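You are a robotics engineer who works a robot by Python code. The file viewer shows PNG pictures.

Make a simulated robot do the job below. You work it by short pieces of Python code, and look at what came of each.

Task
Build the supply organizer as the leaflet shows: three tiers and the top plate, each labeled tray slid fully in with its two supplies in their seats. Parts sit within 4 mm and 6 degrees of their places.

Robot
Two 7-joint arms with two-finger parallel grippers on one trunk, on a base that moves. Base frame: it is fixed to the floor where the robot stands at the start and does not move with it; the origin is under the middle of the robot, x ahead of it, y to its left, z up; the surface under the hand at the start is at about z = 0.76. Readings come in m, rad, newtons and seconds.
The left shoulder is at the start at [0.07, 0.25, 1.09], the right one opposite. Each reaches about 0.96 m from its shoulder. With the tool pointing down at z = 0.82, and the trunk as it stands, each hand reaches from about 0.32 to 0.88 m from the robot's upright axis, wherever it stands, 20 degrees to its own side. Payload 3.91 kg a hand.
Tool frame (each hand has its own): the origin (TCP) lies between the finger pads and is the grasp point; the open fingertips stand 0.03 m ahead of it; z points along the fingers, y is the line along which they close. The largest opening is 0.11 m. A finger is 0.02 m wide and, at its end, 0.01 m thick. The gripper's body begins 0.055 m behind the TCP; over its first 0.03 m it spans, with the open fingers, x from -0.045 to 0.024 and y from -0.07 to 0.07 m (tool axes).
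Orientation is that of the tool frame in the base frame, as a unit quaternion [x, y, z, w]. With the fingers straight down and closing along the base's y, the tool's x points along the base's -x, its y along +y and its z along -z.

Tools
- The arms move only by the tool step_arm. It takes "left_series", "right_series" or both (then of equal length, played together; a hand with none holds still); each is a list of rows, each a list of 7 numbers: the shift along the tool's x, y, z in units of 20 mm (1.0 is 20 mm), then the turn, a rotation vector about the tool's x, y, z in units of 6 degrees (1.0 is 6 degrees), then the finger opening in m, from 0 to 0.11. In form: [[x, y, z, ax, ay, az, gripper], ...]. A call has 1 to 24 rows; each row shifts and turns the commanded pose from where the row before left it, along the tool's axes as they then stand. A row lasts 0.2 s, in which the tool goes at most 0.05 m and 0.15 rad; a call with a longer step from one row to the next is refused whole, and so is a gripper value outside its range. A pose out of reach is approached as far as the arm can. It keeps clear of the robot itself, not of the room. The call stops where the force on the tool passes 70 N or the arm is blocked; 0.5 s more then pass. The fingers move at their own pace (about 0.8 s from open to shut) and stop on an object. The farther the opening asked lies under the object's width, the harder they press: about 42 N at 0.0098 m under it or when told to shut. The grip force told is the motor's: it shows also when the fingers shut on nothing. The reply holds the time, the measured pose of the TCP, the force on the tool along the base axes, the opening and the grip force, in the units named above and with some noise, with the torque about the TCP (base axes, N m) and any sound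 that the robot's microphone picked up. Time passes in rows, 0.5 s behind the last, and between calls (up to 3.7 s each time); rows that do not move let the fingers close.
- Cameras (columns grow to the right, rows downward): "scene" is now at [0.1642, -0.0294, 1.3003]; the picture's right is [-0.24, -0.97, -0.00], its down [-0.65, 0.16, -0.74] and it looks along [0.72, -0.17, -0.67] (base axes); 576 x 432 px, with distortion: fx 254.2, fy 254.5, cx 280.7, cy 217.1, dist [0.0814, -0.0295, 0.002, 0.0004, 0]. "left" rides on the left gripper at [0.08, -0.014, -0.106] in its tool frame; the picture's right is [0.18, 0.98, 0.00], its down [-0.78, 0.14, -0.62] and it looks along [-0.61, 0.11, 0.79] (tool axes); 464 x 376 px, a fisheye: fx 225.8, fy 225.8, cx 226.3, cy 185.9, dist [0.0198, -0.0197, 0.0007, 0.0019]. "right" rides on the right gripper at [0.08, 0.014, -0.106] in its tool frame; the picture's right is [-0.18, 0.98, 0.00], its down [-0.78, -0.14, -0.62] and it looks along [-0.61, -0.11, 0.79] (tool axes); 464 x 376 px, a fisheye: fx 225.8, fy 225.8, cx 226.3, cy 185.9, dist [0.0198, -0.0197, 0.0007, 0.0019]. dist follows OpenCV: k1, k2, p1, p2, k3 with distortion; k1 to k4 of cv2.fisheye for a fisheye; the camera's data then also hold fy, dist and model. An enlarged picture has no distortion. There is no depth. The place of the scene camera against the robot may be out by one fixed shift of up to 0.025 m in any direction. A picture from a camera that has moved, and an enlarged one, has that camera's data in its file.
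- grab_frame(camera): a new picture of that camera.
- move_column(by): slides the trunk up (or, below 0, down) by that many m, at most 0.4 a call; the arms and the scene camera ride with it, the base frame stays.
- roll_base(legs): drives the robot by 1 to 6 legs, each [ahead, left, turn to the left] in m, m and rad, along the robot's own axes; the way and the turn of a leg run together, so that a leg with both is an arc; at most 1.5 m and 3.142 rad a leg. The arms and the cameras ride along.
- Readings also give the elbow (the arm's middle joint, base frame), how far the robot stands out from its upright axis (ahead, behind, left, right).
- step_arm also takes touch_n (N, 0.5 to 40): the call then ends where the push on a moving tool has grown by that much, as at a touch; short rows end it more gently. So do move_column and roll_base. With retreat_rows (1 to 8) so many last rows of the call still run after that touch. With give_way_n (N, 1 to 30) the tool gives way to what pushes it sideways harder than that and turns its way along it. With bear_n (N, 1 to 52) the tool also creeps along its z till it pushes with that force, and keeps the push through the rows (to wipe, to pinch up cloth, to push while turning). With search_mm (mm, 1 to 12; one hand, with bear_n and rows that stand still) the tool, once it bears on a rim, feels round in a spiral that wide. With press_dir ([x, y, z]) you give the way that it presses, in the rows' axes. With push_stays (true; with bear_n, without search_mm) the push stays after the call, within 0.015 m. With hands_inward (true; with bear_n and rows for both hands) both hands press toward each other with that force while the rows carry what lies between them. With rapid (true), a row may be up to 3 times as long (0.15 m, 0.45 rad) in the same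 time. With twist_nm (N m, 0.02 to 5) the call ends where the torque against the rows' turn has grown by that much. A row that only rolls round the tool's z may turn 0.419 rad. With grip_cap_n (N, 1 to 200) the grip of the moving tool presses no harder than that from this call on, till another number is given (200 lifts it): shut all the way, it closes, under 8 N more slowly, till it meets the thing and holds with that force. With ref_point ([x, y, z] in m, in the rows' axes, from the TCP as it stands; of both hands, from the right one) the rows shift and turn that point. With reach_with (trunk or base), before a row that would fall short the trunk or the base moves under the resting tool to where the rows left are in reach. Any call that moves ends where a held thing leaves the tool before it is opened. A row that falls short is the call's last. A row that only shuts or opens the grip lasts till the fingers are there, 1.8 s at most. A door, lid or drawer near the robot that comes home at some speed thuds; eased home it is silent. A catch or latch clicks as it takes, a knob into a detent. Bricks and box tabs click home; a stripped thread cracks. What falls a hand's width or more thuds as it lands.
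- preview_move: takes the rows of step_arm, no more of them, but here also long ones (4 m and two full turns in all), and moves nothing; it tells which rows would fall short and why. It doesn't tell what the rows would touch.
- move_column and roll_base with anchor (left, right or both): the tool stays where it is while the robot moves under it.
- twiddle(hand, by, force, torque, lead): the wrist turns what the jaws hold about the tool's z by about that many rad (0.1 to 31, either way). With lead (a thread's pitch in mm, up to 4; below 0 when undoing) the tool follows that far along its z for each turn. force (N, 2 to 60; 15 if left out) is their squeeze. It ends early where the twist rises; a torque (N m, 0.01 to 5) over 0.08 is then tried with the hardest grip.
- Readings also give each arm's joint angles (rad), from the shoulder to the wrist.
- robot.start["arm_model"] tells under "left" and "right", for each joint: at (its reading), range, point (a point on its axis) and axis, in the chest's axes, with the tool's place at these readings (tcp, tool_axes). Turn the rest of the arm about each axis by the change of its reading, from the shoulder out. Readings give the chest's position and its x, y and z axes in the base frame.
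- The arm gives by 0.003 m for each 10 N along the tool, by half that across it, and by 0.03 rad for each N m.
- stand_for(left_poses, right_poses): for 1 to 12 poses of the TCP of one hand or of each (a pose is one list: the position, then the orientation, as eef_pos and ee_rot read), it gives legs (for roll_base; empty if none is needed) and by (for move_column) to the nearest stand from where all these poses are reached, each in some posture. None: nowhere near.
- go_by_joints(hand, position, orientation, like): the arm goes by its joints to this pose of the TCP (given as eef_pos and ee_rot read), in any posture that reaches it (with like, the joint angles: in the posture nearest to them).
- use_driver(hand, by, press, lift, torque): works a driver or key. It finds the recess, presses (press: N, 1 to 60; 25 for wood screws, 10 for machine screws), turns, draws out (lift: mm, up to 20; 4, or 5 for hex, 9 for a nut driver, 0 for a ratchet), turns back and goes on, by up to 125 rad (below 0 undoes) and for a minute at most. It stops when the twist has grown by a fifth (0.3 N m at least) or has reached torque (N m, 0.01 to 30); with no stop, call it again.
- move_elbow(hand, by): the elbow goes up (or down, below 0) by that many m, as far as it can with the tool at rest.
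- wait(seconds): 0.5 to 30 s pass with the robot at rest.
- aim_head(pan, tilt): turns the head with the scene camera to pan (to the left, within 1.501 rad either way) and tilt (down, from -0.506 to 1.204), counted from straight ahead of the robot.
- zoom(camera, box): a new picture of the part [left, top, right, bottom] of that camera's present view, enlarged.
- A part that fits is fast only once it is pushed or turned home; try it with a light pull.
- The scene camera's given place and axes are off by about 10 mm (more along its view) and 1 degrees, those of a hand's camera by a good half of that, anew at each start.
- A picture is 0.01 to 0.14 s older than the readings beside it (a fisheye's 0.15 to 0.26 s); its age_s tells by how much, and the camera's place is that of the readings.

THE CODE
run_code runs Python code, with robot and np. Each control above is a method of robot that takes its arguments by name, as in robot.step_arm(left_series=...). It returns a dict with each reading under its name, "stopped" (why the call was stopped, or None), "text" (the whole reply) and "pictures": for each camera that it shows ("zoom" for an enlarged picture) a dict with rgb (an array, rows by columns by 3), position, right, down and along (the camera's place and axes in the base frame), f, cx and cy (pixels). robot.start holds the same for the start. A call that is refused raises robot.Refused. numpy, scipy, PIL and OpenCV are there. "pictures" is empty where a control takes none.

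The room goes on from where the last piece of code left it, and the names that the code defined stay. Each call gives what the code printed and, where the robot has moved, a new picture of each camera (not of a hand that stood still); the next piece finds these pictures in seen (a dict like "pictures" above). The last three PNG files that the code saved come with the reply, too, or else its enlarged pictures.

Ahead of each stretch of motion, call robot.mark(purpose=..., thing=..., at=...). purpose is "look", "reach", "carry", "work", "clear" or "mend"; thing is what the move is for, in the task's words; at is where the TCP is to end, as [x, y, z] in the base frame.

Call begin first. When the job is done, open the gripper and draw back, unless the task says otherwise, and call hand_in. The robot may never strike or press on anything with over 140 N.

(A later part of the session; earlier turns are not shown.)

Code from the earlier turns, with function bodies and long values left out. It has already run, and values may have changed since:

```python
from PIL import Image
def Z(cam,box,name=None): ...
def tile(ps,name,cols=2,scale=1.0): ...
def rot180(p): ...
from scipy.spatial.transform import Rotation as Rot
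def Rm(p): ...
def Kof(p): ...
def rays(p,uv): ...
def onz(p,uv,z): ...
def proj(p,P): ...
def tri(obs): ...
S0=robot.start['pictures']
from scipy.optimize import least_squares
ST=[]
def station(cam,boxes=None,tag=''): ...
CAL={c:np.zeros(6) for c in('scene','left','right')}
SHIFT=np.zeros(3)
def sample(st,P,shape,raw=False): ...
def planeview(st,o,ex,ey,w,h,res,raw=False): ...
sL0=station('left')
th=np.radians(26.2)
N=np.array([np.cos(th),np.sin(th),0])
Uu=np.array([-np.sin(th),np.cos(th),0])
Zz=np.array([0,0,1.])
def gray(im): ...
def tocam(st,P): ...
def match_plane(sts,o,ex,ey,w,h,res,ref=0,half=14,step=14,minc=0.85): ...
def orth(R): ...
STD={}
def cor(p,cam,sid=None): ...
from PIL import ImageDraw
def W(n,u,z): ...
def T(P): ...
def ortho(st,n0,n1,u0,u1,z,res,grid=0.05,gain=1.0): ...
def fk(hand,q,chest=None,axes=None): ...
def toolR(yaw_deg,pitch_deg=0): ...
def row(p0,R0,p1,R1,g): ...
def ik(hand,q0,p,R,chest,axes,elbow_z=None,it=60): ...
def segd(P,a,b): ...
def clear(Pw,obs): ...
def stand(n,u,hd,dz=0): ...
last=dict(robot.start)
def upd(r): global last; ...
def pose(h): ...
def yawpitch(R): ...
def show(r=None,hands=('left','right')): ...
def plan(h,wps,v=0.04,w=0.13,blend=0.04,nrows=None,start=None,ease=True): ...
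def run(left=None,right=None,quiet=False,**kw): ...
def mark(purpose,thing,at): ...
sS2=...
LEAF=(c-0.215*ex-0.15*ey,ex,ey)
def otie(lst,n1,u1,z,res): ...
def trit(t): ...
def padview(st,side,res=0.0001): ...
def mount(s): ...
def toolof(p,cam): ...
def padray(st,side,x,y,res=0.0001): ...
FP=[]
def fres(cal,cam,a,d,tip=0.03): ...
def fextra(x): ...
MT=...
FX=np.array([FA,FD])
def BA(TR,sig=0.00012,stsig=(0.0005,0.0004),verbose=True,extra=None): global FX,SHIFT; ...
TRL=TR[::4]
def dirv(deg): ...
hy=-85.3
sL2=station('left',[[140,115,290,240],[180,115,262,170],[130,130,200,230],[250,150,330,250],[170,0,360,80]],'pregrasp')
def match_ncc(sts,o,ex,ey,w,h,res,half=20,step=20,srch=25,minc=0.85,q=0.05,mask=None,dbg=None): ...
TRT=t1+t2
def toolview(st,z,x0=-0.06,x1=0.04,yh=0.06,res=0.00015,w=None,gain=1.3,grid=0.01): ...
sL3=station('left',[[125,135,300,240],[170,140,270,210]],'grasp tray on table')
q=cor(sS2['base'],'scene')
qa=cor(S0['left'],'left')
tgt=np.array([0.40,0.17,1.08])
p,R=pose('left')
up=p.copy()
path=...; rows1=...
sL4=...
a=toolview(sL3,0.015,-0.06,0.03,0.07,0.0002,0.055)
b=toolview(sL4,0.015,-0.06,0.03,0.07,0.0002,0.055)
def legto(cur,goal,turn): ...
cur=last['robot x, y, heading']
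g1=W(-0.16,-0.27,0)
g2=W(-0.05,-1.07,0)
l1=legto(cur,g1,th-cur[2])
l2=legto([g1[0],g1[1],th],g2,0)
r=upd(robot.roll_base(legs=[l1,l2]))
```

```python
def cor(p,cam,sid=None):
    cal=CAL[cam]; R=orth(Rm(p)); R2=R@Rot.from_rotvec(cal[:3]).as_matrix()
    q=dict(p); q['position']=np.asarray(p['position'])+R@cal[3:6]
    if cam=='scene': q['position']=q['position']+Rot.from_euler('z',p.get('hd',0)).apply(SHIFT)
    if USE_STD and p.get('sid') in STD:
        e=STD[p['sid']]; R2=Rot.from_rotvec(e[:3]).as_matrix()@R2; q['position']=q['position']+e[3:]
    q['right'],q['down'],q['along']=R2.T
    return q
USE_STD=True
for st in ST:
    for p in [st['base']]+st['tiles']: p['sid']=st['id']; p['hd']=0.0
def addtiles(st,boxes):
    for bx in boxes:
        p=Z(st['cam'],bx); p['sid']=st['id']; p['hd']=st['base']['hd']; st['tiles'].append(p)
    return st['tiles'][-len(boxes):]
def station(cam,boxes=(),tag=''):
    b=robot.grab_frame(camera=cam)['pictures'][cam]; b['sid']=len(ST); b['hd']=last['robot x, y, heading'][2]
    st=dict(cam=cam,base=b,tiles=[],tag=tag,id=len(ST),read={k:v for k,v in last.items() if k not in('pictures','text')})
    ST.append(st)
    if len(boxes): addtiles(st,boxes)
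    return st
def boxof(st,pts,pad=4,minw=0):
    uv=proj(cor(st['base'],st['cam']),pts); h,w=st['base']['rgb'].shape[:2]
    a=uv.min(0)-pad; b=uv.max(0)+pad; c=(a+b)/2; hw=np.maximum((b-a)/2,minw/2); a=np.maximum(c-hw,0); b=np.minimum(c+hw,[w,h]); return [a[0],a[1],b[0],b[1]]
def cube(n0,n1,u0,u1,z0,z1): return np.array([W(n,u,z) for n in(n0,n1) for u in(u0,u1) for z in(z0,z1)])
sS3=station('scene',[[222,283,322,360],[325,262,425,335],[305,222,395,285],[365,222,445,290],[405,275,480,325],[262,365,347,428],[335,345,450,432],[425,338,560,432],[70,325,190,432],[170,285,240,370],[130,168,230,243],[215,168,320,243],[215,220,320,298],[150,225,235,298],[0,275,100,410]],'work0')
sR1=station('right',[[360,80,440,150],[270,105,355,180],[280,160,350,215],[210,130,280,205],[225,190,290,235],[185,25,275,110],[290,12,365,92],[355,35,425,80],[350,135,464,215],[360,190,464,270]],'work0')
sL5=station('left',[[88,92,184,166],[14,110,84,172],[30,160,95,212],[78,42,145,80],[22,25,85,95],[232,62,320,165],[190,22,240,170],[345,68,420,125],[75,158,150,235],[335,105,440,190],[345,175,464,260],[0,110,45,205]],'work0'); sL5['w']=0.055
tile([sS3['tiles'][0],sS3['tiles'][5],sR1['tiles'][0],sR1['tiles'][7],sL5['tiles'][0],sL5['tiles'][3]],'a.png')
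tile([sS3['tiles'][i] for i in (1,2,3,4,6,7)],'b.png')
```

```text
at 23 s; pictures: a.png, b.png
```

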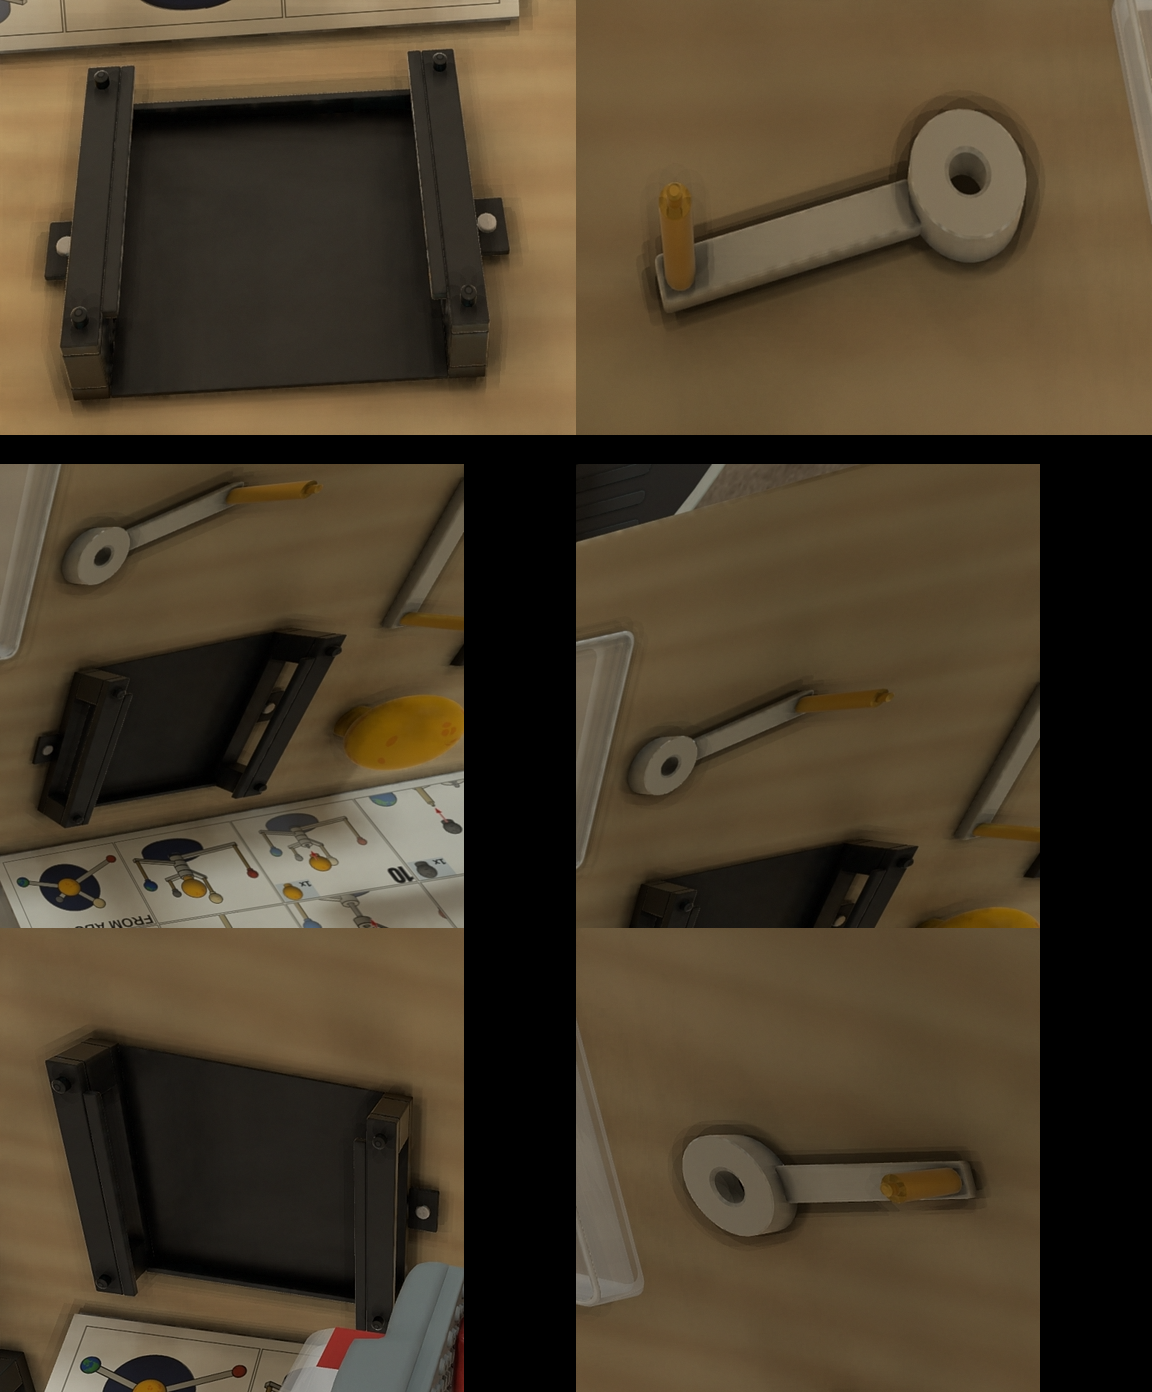

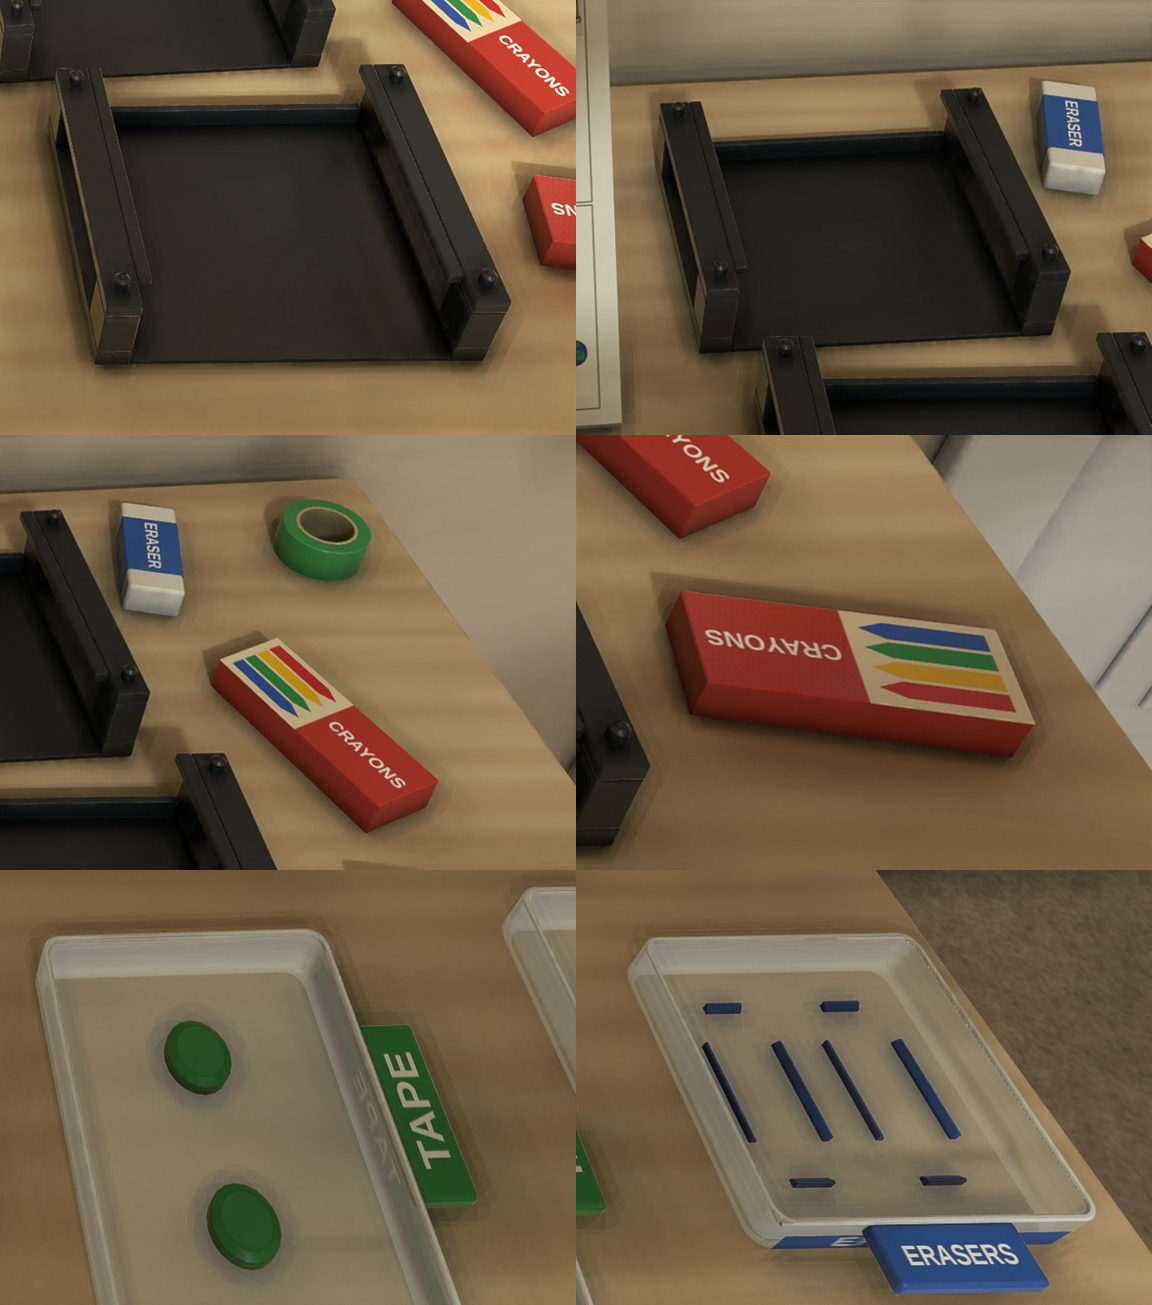

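```python
def BA(TR,sig=0.00012,stsig=(0.002,0.0008),verbose=True,extra=None,vids=None):
    global SHIFT,FX
    ti=np.array([k for k,t in enumerate(TR) for i in t]); si=np.array([i for t in TR for i in t]); D=np.array([t[i] for t in TR for i in t])
    ids=sorted(set(si)); cams=['scene','left','right']
    w=np.array([ST[i].get('wt',1.0 if ST[i]['tiles'] else 0.2) for i in si])
    R0=np.array([orth(Rm(ST[i]['base'])) for i in ids]); P0=np.array([ST[i]['base']['position'] for i in ids]); ci=np.array([cams.index(ST[i]['cam']) for i in ids])
    HS=np.array([Rot.from_euler('z',ST[i]['base']['hd']).as_matrix()*(ST[i]['cam']=='scene') for i in ids])
    idx=np.array([ids.index(i) for i in si])
    from scipy.sparse import csr_matrix
    Sm=csr_matrix((np.ones(len(ti)),(ti,np.arange(len(ti)))))
    def model(x):
        C=x[:18].reshape(3,6); Rc=Rot.from_rotvec(C[:,:3]).as_matrix(); E=x[23:].reshape(-1,6); Re=Rot.from_rotvec(E[:,:3]).as_matrix()
        Rs=Re@R0@Rc[ci]; Ps=P0+np.einsum('nij,nj->ni',R0,C[ci,3:])+HS@x[18:21]+E[:,3:]
        O=Ps[idx]; d=np.einsum('nij,nj->ni',Rs[idx],D)
        M=np.eye(3)-d[:,:,None]*d[:,None,:]; ww=w**2; MO=np.einsum('nij,nj->ni',M,O)
        for it in range(2):
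            A=(Sm@(M.reshape(-1,9)*ww[:,None])).reshape(-1,3,3); b=Sm@(MO*ww[:,None])
            X=np.linalg.solve(A+1e-12*np.eye(3),b[...,None])[...,0]; v=X[ti]-O; dist=np.linalg.norm(v,axis=1); ww=(w/dist)**2
        return X,np.cross(v/dist[:,None],d)
    sg=lambda i:ST[i].get('sig',(0.001,0.0005) if ST[i]['cam']=='scene' else stsig)
    pri=np.r_[[0.011]*3,0.006,0.006,0.010,([0.007]*3+[0.0035,0.0035,0.007])*2,[0.010]*3,0.001,0.001,np.concatenate([[sg(i)[0]]*3+[sg(i)[1]]*3 for i in ids])]
    xm=np.zeros(len(pri)); xm[21]=0.01
    def f(x):
        X,e=model(x); e=e*w[:,None]/sig; n=np.linalg.norm(e,axis=1,keepdims=True)/2; e=e*np.sqrt(np.log1p(n**2+1e-12))/(n+1e-6)
        fe=np.r_[fres(x[6:12],'left',*x[21:23]).ravel(),fres(x[12:18],'right',*x[21:23]).ravel()]/0.0003
        return np.r_[e.ravel()*0.7,(x-xm)/pri,fe,extra(x,X) if extra else []]
    x0=np.r_[CAL['scene'],CAL['left'],CAL['right'],SHIFT,FX,np.concatenate([STD.get(i,np.zeros(6)) for i in ids])]
    r=least_squares(f,x0,x_scale=pri,method='lm',max_nfev=40*len(x0))
    x=r.x; X,e=model(x); cov=np.linalg.inv(r.jac.T@r.jac); sd=np.sqrt(np.diag(cov))
    for c,k in enumerate(cams):
        CAL[k]=x[6*c:6*c+6].copy()
        if verbose: print(k,'rot deg',np.degrees(CAL[k][:3]).round(2),'+-',np.degrees(sd[6*c:6*c+3]).round(2),'mm',(CAL[k][3:]*1e3).round(1),'+-',(sd[6*c+3:6*c+6]*1e3).round(1))
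    SHIFT=x[18:21].copy(); FX=x[21:23].copy()
    for n,i in enumerate(ids): STD[i]=x[23+6*n:29+6*n].copy()
    if verbose:
        print('shift',(SHIFT*1e3).round(1),(sd[18:21]*1e3).round(1),'finger',FX*1e3,sd[21:23]*1e3)
        for n,i in enumerate(ids):
            if vids is None or i>=vids: print(' st',i,ST[i]['cam'],ST[i]['tag'],'n',(si==i).sum(),'med mrad',np.median(np.linalg.norm(e[si==i],axis=1)*1e3).round(2),'dpose',(STD[i]*1e3).round(1))
    return X
def trit(t):
    A=np.zeros((3,3)); b=np.zeros(3); L=[]
    for i,d in t.items():
        q=cor(ST[i]['base'],ST[i]['cam']); d=Rm(q)@d; M=np.eye(3)-np.outer(d,d); A+=M; b+=M@q['position']; L.append((M,q['position']))
    P=np.linalg.solve(A,b); return T(P).round(4),[round(float(np.linalg.norm(M@(P-o)))*1e3,2) for M,o in L]
def cz(st,i=None): return cor(st['base'] if i is None else st['tiles'][i],st['cam'])
br=tri([(cz(sS3),(312,285)),(cz(sR1),(357,152)),(cz(sL5),(93,164))]); print(T(br[0]),br[1])
pex=-Uu; pey=-(0.5*N+0.866*Zz); PL=(br[0]-0.45*pex-0.32*pey,pex,pey)
TRP=match_plane([sS3,sR1,sL5],*PL,980,720,0.00047,ref=0)
TR4=match_plane([sS2,sL4,sL0],*LEAF,940,680,0.00047,ref=1)
print(len(TRP),len(TR4))
sR1['w']=0.11; sR1['pose']=toolof(sR1['base'],'right')
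addtiles(sR1,[[95,145,165,235],[280,120,365,215]])
def padview(st,side,res=0.0001):
    global USE_STD
    USE_STD=False
    p,R=toolof(st['base'],st['cam']); o=p+R@np.array([-0.02,side*(st['w']/2+FX[1]),-0.02])
    im=planeview(st,o,R[:,0],R[:,2],400,620,res); im=(255*(im/255.)**0.7).astype(np.uint8); USE_STD=True
    I=Image.fromarray(im); d=ImageDraw.Draw(I)
    d.line([104,0,104,500],fill=(0,255,255)); d.line([296,0,296,500],fill=(0,255,255)); d.line([104,500,296,500],fill=(0,255,255))
    return np.array(I)
def padray(st,side,x,y,res=0.0001):
    global USE_STD
    USE_STD=False; p,R=toolof(st['base'],st['cam']); d=tocam(st,(p+R@np.array([-0.02+x*res,side*(st['w']/2+FX[1]),-0.02+y*res]))[None])[0]; USE_STD=True; return d
tile([padview(sR1,-1),padview(sR1,1),padview(sL2,-1),padview(sL2,1)],'a.png',cols=4)
```

```text
[ 0.5676 -1.1771  0.7651] [0.006942622957018516, 0.003768156148383533, 0.005978940062821476]
station 10 sift 349 ncc 227
station 11 sift 123 ncc 34
station 5 sift 613 ncc 232
station 0 sift 683 ncc 179
232 238
at 23 s; pictures: a.png
```

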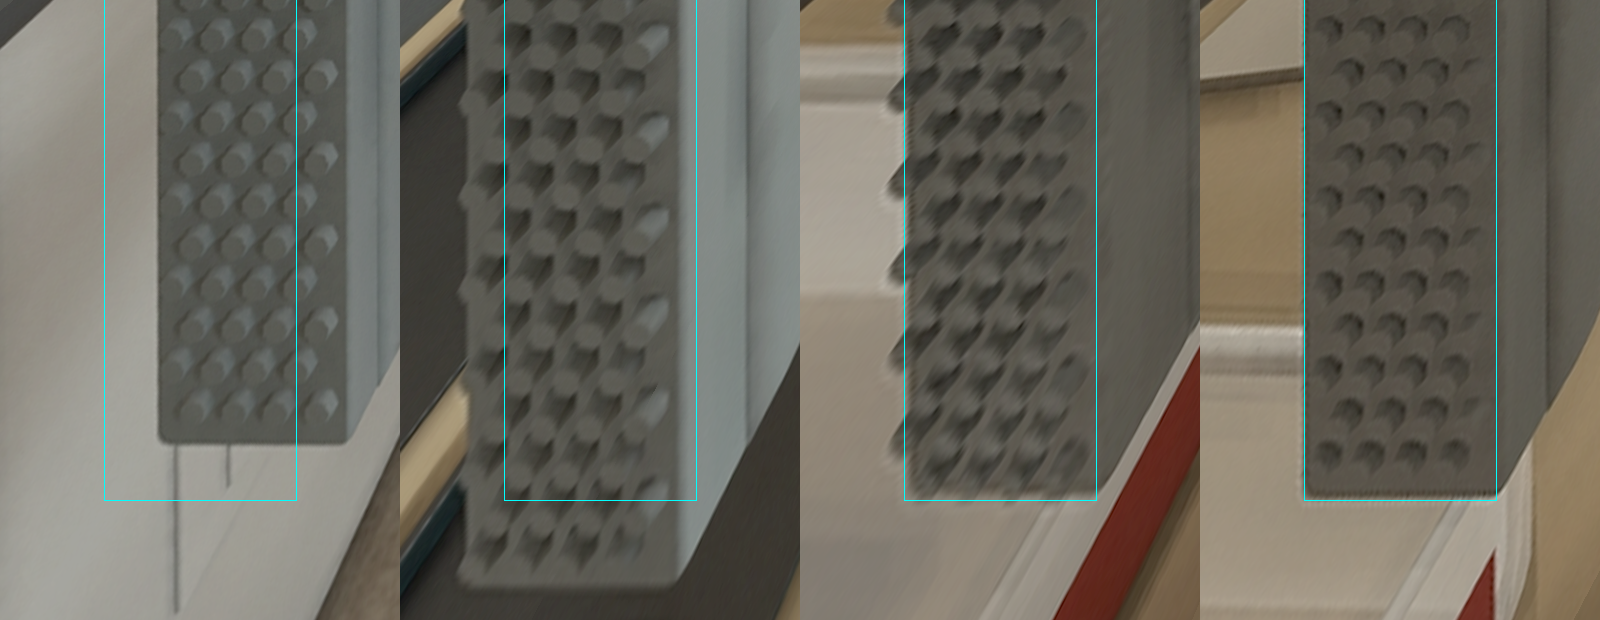

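```python
for side,pts in [(-1,[(158,444),(348,444)]),(1,[(66,587),(280,587)])]:
    for sx,(x,y) in zip((-1,1),pts): FP.append(('right',padray(sR1,side,x,y),side,sx,0.11))
TRP2=[t for t in TRP if len(t)==3][:30]+[t for t in TRP if len(t)==2][::6]
ALL=TRL[::2]+MT+TRT+TR4[::6]+TRP2
X=BA(ALL)
print(fres(CAL['right'],'right',*FX)*1e3)
tile([ortho(st,0.22,0.80,-1.58,-0.68,0.775,0.00075,0.05,1.4) for st in (sS3,sR1)],'a.png',cols=1)
tile([ortho(st,0.22,0.80,-1.38,-0.45,0.775,0.00075,0.05,1.4) for st in (sL5,)],'b.png',cols=1)
```

```text
scene rot deg [ 0.14 -1.09  0.47] +- [0.07 0.07 0.06] mm [10.9 -2.3 -3.6] +- [0.8 4.  3.5]
left rot deg [ 0.62  0.64 -0.38] +- [0.1  0.09 0.07] mm [  1.9  -2.8 -11.5] +- [0.3 0.3 1. ]
right rot deg [ 0.21 -0.23  0.72] +- [0.12 0.1  0.08] mm [ 8.5  1.3 -1.3] +- [0.4 0.4 1. ]
shift [16.   2.  11.8] [1.1 1.1 5.3] finger [9.7081 1.3526] [0.1145 0.3076]
 st 0 left  n 60 med mrad 0.05 dpose [-1.7  0.7 -1.2  1.  -1.1 -0.3]
 st 1 right  n 32 med mrad 0.05 dpose [-0.4 -1.  -0.2 -0.3 -0.5  0.7]
 st 2 scene  n 41 med mrad 0.05 dpose [-0.1 -0.   0.5 -0.1  0.   0.1]
 st 3 scene start n 19 med mrad 0.48 dpose [ 0.9  0.2  0.3  0.   0.4 -0.2]
 st 4 left over tray n 36 med mrad 0.07 dpose [-1.1 -2.8  1.7  0.6 -0.2 -1.4]
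 st 5 scene over tray n 90 med mrad 0.06 dpose [ 1.4  0.2  0.6  0.3  0.8 -0. ]
 st 6 left pregrasp n 30 med mrad 0.05 dpose [-0.1  2.3  0.5 -0.9 -0.6  1.7]
 st 8 left carry n 40 med mrad 0.04 dpose [-0.1 -1.5 -1.6 -1.2 -0.6 -0.2]
 st 9 scene work0 n 63 med mrad 0.05 dpose [-1.5 -1.3 -1.4  0.3 -1.2  0.2]
 st 10 right work0 n 62 med mrad 0.05 dpose [ 0.4  1.3 -0.3  0.   1.3 -0.7]
 st 11 left work0 n 30 med mrad 0.04 dpose [ 1.8  2.2  2.2 -0.8  1.6  0.2]
[[-0.0898  0.0879 -0.0303]
 [ 0.0331  0.0162  0.0156]
 [-0.1908 -0.0336  0.0547]
 [ 0.2387 -0.0241 -0.08  ]]
at 23 s; pictures: a.png, b.png
```

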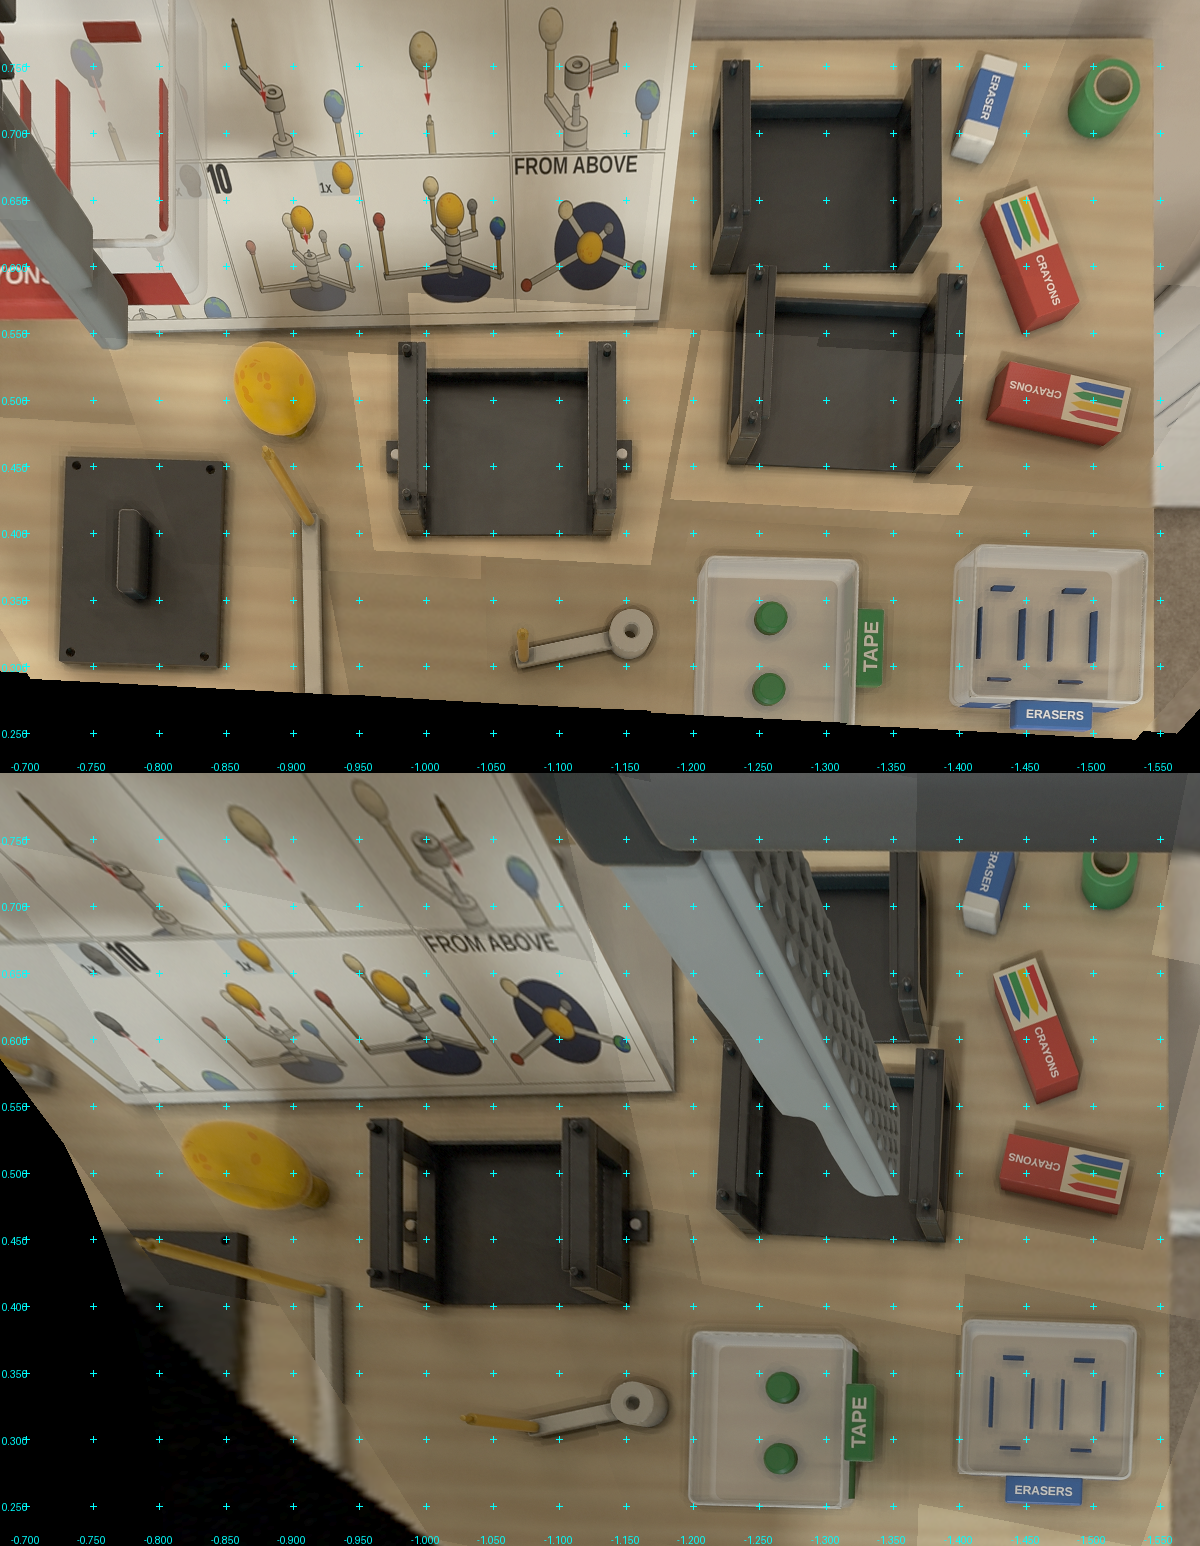

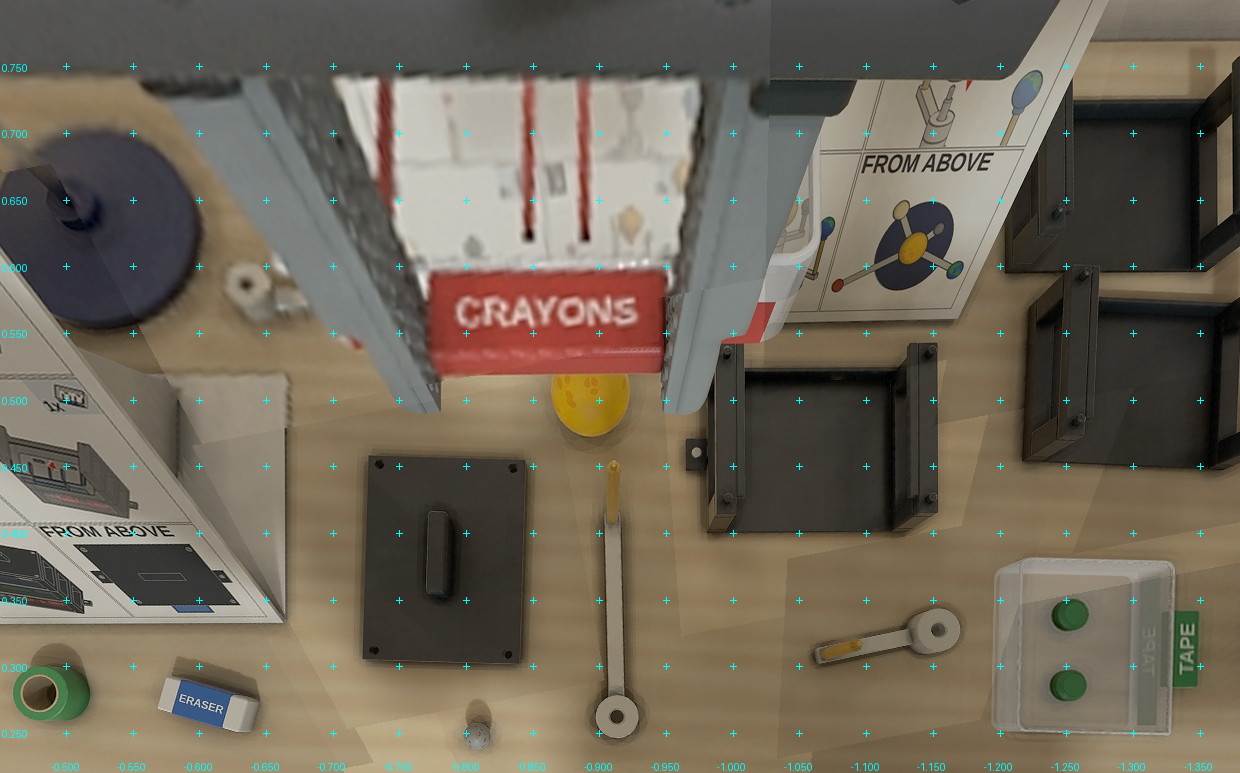

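```python
addtiles(sS3,[boxof(sS3,cube(0.395,0.45,u-0.02,u+0.02,0.76,0.81)) for u in(-1.0,-1.135)]+[boxof(sS3,cube(0.49,0.53,u-0.02,u+0.02,0.76,0.81)) for u in(-1.0,-1.135)])
addtiles(sR1,[boxof(sR1,cube(0.39,0.53,-1.16,-0.98,0.76,0.81),2)])
tile([ortho(st,0.375,0.535,-1.165,-0.97,0.802,0.00025,0.01,1.9) for st in (sS3,sR1,sL5)],'a.png',cols=2)
tile([(255*(p['rgb']/255.)**0.5).astype(np.uint8) for p in sS3['tiles'][-4:]],'b.png')
```

```text
at 23 s; pictures: a.png, b.png
```

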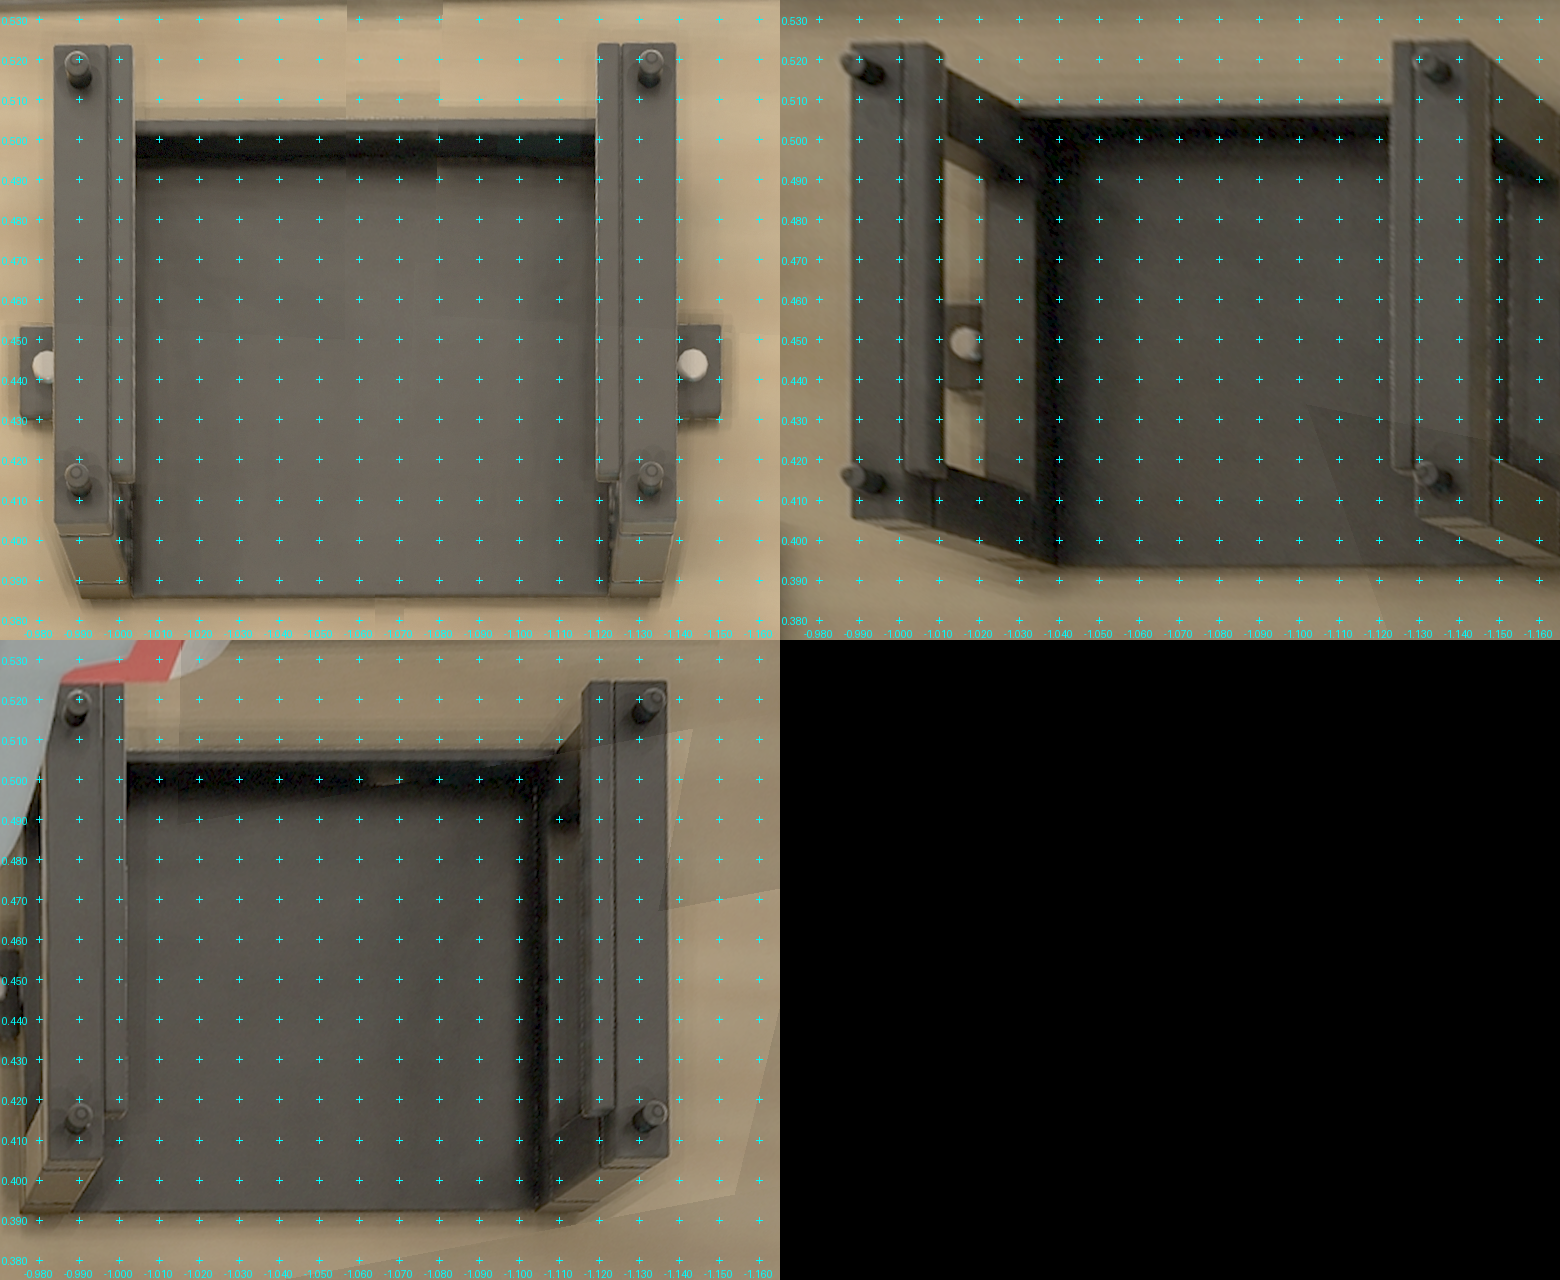

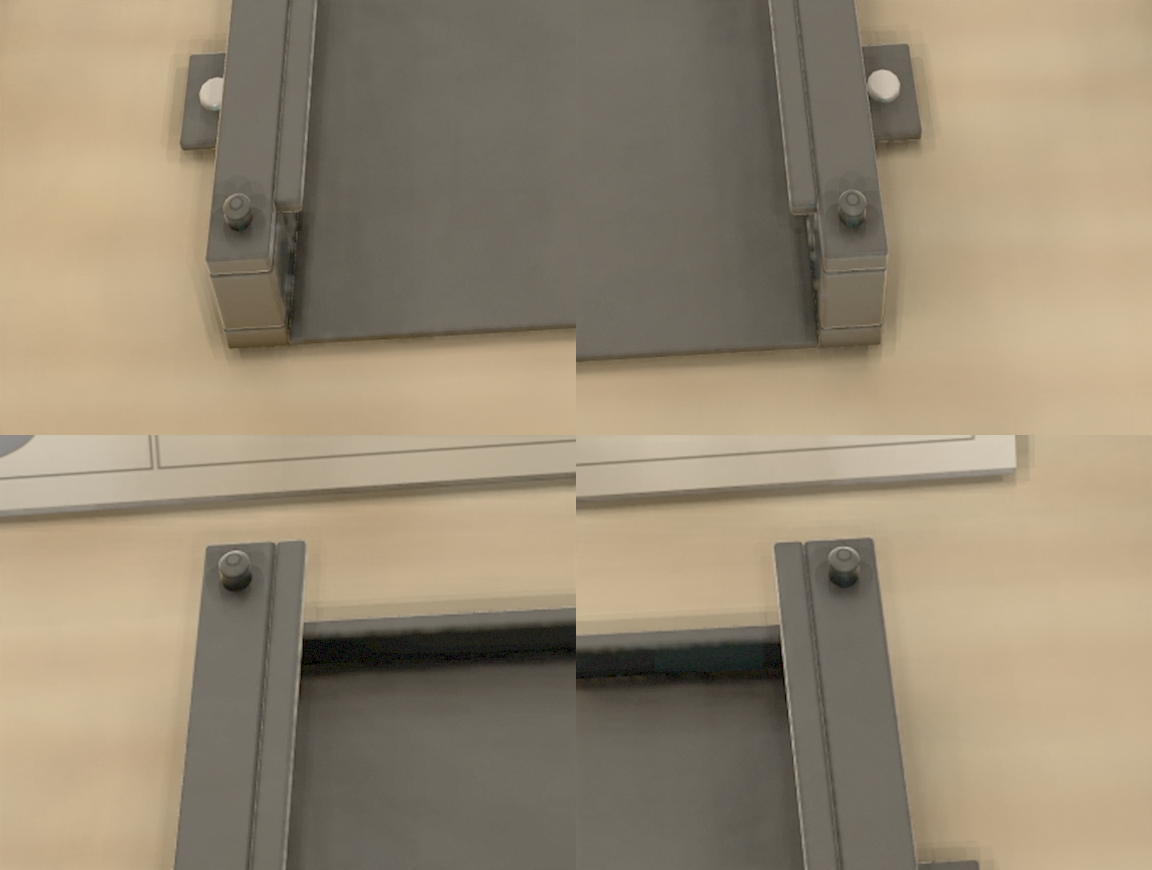

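```python
o_=(0.535,-0.97,0.802,0.00025)
P_={'BLo':[(sS3,(53,44)),(sR1,(70,42))],'BLlip':[(sS3,(133,44)),(sR1,(146,42)),(sL5,(124,43))],'BRlip':[(sS3,(597,43)),(sR1,(614,40)),(sL5,(591,41))],'BRo':[(sS3,(676,43)),(sR1,(689,40)),(sL5,(667,41))],
'FLo':[(sS3,(54,522)),(sR1,(71,519)),(sL5,(46,520))],'FRo':[(sS3,(677,521)),(sL5,(668,517))],'FLi':[(sS3,(111,521)),(sL5,(101,519))],
'pFL':[(sS3,(77,473)),(sR1,(70,473)),(sL5,(81,473))],'pFR':[(sS3,(652,473)),(sR1,(644,472)),(sL5,(657,472))],'pBL':[(sS3,(77,61)),(sR1,(70,60)),(sL5,(78,60))],'pBR':[(sS3,(652,60)),(sR1,(642,58)),(sL5,(654,58))],
'screwL':[(sS3,(46,365)),(sR1,(184,342))],'floorFL':[(sS3,(134,597)),(sR1,(279,565))],'floorFR':[(sS3,(609,595)),(sL5,(536,569))]}
TB={k:otie(v,*o_) for k,v in P_.items()}
def ptie(lst): # pixel picks in tiles
    out={}
    for st,i,(x,y) in lst:
        p=st['tiles'][i]; d=np.array([(x-p['cx'])/p['f'],(y-p['cy'])/p['f'],1]); out[st['id']]=d/np.linalg.norm(d)
    return out
TB['posttip']=ptie([(sS3,5,(98,191)),(sR1,7,(315,232)),(sL5,3,(311,258))])
TB['hub']=ptie([(sS3,5,(393,171)),(sR1,7,(93,301)),(sL5,3,(152,256))])
T_cr=match_ncc([sR1,sS3],W(0.67,-1.40,0.785),-Uu,-N,700,1100,0.0002,half=20,step=40,srch=45,minc=0.9)
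T_er=match_ncc([sR1,sS3],W(0.30,-1.41,0.79),-Uu,-N,500,300,0.0002,half=20,step=30,srch=45,minc=0.9)
T_tp=match_ncc([sR1,sS3,sL5],W(0.36,-1.295,0.79),-Uu,-N,300,500,0.0002,half=20,step=30,srch=45,minc=0.88)
print(len(T_cr),len(T_er),len(T_tp))
good=lambda L,m=0.8:[t for t in L if max(trit(t)[1])<m]
ALL=TRL[::2]+MT+TRT+TR4[::6]+TRP2+good(T_cr+T_er+T_tp)
X=BA(ALL,vids=9)
for k,t in TB.items(): print(k,trit(t))
for L in (T_cr,T_er,T_tp): print(np.array([trit(t)[0] for t in good(L,0.3)])[:,2])
```

```text
23 8 9
scene rot deg [ 0.15 -1.14  0.43] +- [0.07 0.07 0.06] mm [10.9 -2.  -3.7] +- [0.8 4.  3.5]
left rot deg [ 0.63  0.63 -0.4 ] +- [0.09 0.08 0.07] mm [  1.9  -2.7 -11.4] +- [0.3 0.3 1. ]
right rot deg [ 0.18 -0.25  0.71] +- [0.11 0.1  0.08] mm [ 8.6  1.1 -1.3] +- [0.4 0.4 1. ]
shift [16.3  1.3 11.7] [1.1 1.  5.3] finger [9.7043 1.3323] [0.1144 0.3073]
 st 9 scene work0 n 103 med mrad 0.06 dpose [-1.5 -1.4 -1.   0.4 -1.4  0.1]
 st 10 right work0 n 102 med mrad 0.04 dpose [ 0.4  1.1 -0.7 -0.3  1.3 -0.7]
 st 11 left work0 n 39 med mrad 0.06 dpose [ 0.8  2.6  1.4 -0.8  2.2  0.5]
BLo (array([ 0.5273, -0.9828,  0.7974]), [0.03, 0.03])
BLlip (array([ 0.5271, -1.0025,  0.7977]), [0.48, 0.19, 0.34])
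BRlip (array([ 0.5277, -1.1201,  0.7976]), [0.25, 0.1, 0.18])
BRo (array([ 0.5275, -1.1395,  0.7979]), [0.23, 0.1, 0.16])
FLo (array([ 0.4069, -0.9828,  0.797 ]), [0.36, 0.14, 0.27])
FRo (array([ 0.4077, -1.1403,  0.7967]), [0.03, 0.03])
FLi (array([ 0.4082, -0.9971,  0.7946]), [0.23, 0.23])
pFL (array([ 0.416 , -0.99  ,  0.8037]), [0.22, 0.14, 0.08])
pFR (array([ 0.416 , -1.1332,  0.8042]), [0.27, 0.18, 0.1])
pBL (array([ 0.5191, -0.9895,  0.8032]), [0.37, 0.19, 0.21])
pBR (array([ 0.519 , -1.1327,  0.8041]), [0.49, 0.26, 0.29])
screwL (array([ 0.467 , -0.9746,  0.7626]), [0.14, 0.14])
floorFL (array([ 0.4065, -0.9978,  0.7596]), [0.54, 0.54])
floorFR (array([ 0.4074, -1.1263,  0.7585]), [0.14, 0.14])
posttip (array([ 0.3104, -1.0726,  0.8224]), [0.4, 0.34, 0.68])
hub (array([ 0.3274, -1.1543,  0.7746]), [0.66, 0.2, 0.48])
[0.7765 0.7764 0.7764 0.7764 0.7765 0.7765 0.7763 0.7764 0.776  0.7764 0.7766 0.7764 0.7766 0.7765 0.7769 0.7765 0.7765 0.7768 0.7766 0.7753 0.7768 0.7765
 0.7765]
[0.7877 0.7878 0.7877 0.7879 0.7878 0.7877 0.7878 0.7857]
[0.7872 0.7872 0.7872 0.7873 0.7872 0.7872 0.7873 0.7873 0.7872]
at 23 s; pictures: none, as the robot has not moved
```

```python
TBL=0.7575
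HUB0=trit(TB['hub'])[0]; POST0=trit(TB['posttip'])[0]
ay=np.degrees(np.arctan2(POST0[1]-HUB0[1],POST0[0]-HUB0[0])); print(ay)
g=W(HUB0[0],HUB0[1],0.7935)
rows,path=plan('right',[(W(HUB0[0],HUB0[1]-0.01,0.885),toolR(ay),0.056),(g,toolR(ay),0.052)],v=0.04,blend=0.04)
print(len(rows),robot.preview_move(right_series=rows)['text'])
mark('reach','planet model arm that blocks the tray',g)
upd(robot.aim_head(pan=0.0,tilt=0.93))
r=run(right=rows)
```

```text
101.75428566230408
15 right hand would fall short: row 12, 13, 14, 15 (row 12: joint 1, 2 at its end (1 is at the shoulder); short by 0.02 m and 0.052 rad; another posture of the arm reaches the last pose; with reach_with the robot looks for a place from which the rows are in reach)
t 26.8 stopped None base [0.4227, -0.9765, 0.449] chest z 1.0937
  right T [ 0.3255 -1.1761  0.8877] yaw 104.62 z [-0.003  0.    -1.   ] F [-0.  -0.5  0.1] M [-0.01 -0.03 -0.01] w 0.0557 gf 0.0 elb [ 0.336 -1.521  1.226] q [-1.16  2.56  1.1   2.35 -1.48  1.16 -0.16]
  > right hand out of reach, approached as far as the arm can: row 12 (row 12: joint 1, 2 at its end (1 is at the shoulder); short by 0.021 m and 0.052 rad)
  > right joints allow a turn about the tool's z of: [3.142, -2.793]
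at 27 s; pictures: scene, right
```

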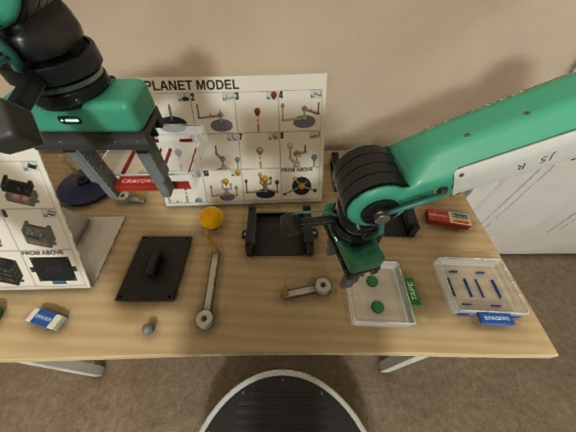

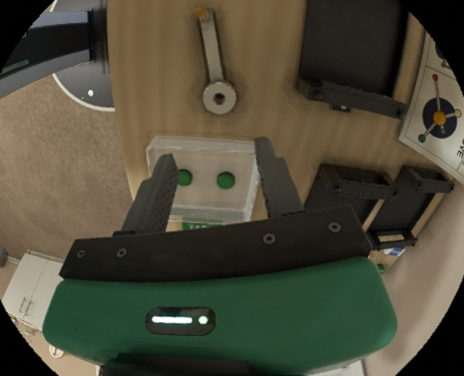

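```python
def chest(): return np.array(last['chest position']),orth(np.array(last['chest axes']).T)
sR2=station('right',[[175,0,260,125],[290,20,420,125],[135,125,275,240],[400,55,464,170],[300,150,400,240]],'over hub'); sR2['w']=0.056
ch,ax=chest(); qc=np.array(last['right_joint angles']); print(qc)
P,Rt=fk('right',qc,ch,ax); print(T(P))
def wrap(q): return (np.asarray(q)+np.pi)%(2*np.pi)-np.pi
qa=qc.copy(); qa[0]+=np.pi; qa[1]=np.pi-qa[1]; qa[2]-=np.pi
qa,e=ik('right',qa,*pose('right'),ch,ax); print(qa,e)
for zt in (0.89,0.95):
  for ez in (1.2,1.1,1.0):
    qt,e=ik('right',qa,W(HUB0[0],HUB0[1],zt),toolR(ay),ch,ax,elbow_z=ez)
    tr=np.array([T(fk('right',qc+(qt-qc)*s,ch,ax)[0][-1]) for s in np.linspace(0,1,9)])
    print(zt,ez,qt.round(2),round(e,4)); print(tr.T.round(2))
```

```text
[-1.157  2.56   1.098  2.349 -1.48   1.164 -0.162]
[[ 0.0171 -1.2335  1.0945]
 [ 0.0168 -1.3091  1.0946]
 [ 0.1082 -1.3753  1.1351]
 [ 0.3344 -1.515   1.2251]
 [ 0.3443 -1.4041  1.1801]
 [ 0.3233 -1.1739  1.0808]
 [ 0.3234 -1.1739  1.0258]
 [ 0.3236 -1.1737  0.8908]]
[ 1.9791  0.587  -2.0504  2.3445 -1.484   1.1629 -0.1734] 7.872675275160879e-09
0.89 1.2 [ 1.9   0.55 -1.95  2.31 -1.5   1.24 -0.08] 0.0
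[[ 0.32  0.37  0.37  0.35  0.35  0.36  0.35  0.33  0.33]
 [-1.17 -1.32 -1.42 -1.45 -1.41 -1.31 -1.21 -1.15 -1.15]
 [ 0.89  0.93  0.95  0.93  0.9   0.89  0.9   0.9   0.89]]
0.89 1.1 [ 1.59  0.61 -1.64  2.31 -1.6   1.52 -0.08] 0.0
[[ 0.32  0.37  0.37  0.34  0.33  0.34  0.35  0.34  0.33]
 [-1.17 -1.31 -1.42 -1.46 -1.44 -1.36 -1.27 -1.19 -1.15]
 [ 0.89  0.93  0.95  0.93  0.89  0.87  0.88  0.89  0.89]]
0.89 1.0 [ 1.28  0.59 -1.32  2.31 -1.7   1.8  -0.1 ] 0.0
[[ 0.32  0.37  0.36  0.34  0.32  0.33  0.34  0.34  0.33]
 [-1.17 -1.31 -1.42 -1.47 -1.46 -1.4  -1.31 -1.22 -1.15]
 [ 0.89  0.92  0.94  0.93  0.89  0.86  0.86  0.87  0.89]]
0.95 1.2 [ 1.89  0.6  -1.75  2.31 -1.37  1.4  -0.11] 0.0
[[ 0.32  0.37  0.37  0.35  0.35  0.36  0.36  0.34  0.33]
 [-1.17 -1.31 -1.42 -1.45 -1.42 -1.33 -1.24 -1.17 -1.15]
 [ 0.89  0.93  0.96  0.95  0.93  0.92  0.94  0.95  0.95]]
0.95 1.1 [ 1.58  0.6  -1.43  2.31 -1.47  1.67 -0.07] 0.0
[[ 0.32  0.37  0.37  0.34  0.34  0.34  0.35  0.34  0.33]
 [-1.17 -1.31 -1.41 -1.46 -1.44 -1.37 -1.28 -1.2  -1.15]
 [ 0.89  0.93  0.96  0.95  0.92  0.91  0.92  0.94  0.95]]
0.95 1.0 [ 1.28  0.53 -1.12  2.31 -1.57  1.96 -0.06] 0.0
[[ 0.32  0.37  0.36  0.34  0.32  0.33  0.34  0.34  0.33]
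 [-1.17 -1.31 -1.42 -1.47 -1.46 -1.4  -1.31 -1.22 -1.15]
 [ 0.89  0.93  0.95  0.95  0.92  0.89  0.9   0.92  0.95]]
at 27 s; pictures: 174_zoom.png, 175_zoom.png, 176_zoom.png
```

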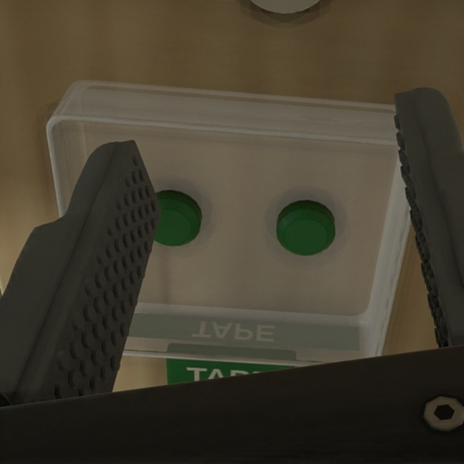

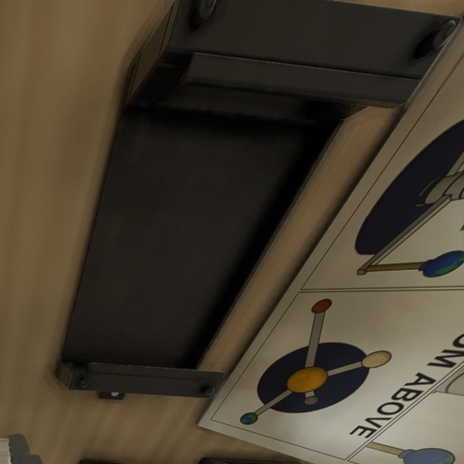

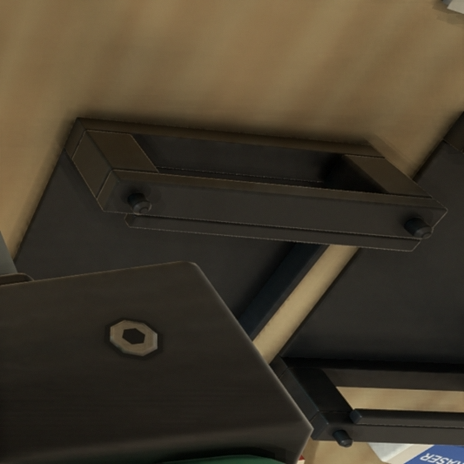

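```python
tgt=W(HUB0[0],HUB0[1],0.895)
qt,e=ik('right',qa,tgt,toolR(ay),ch,ax,elbow_z=1.17); print(qt)
mark('mend','right arm at its shoulder limit',tgt)
try:
    r=upd(robot.go_by_joints(hand='right',position=[float(x) for x in tgt],orientation=[float(x) for x in Rot.from_matrix(toolR(ay)).as_quat()],like=[float(x) for x in qt])); show(r)
except robot.Refused as ex_: print('refused',ex_)
```

```text
[ 1.8053  0.5814 -1.8392  2.3149 -1.5179  1.336  -0.0796]
t 34.8 stopped None base [0.4227, -0.9765, 0.449] chest z 1.0924
  left T [ 0.3484 -0.8943  1.0806] yaw 179.68 z [-0.    -0.002 -1.   ] F [ 0.2  0.2 -0.6] M [-0.01  0.02 -0.01] w 0.055 gf 41.8 elb [ 0.297 -0.538  1.184] q [ 1.88  0.81 -1.35  2.22 -1.13  1.78 -1.66]
  right T [ 0.3271 -1.1536  0.8947] yaw 101.85 z [-0.002  0.003 -1.   ] F [-0.1  0.3  0. ] M [0.02 0.01 0.01] w 0.0557 gf 0.0 elb [ 0.353 -1.52   1.158] q [ 1.77  0.58 -1.79  2.32 -1.52  1.38 -0.06]
at 35 s; pictures: scene, right
```

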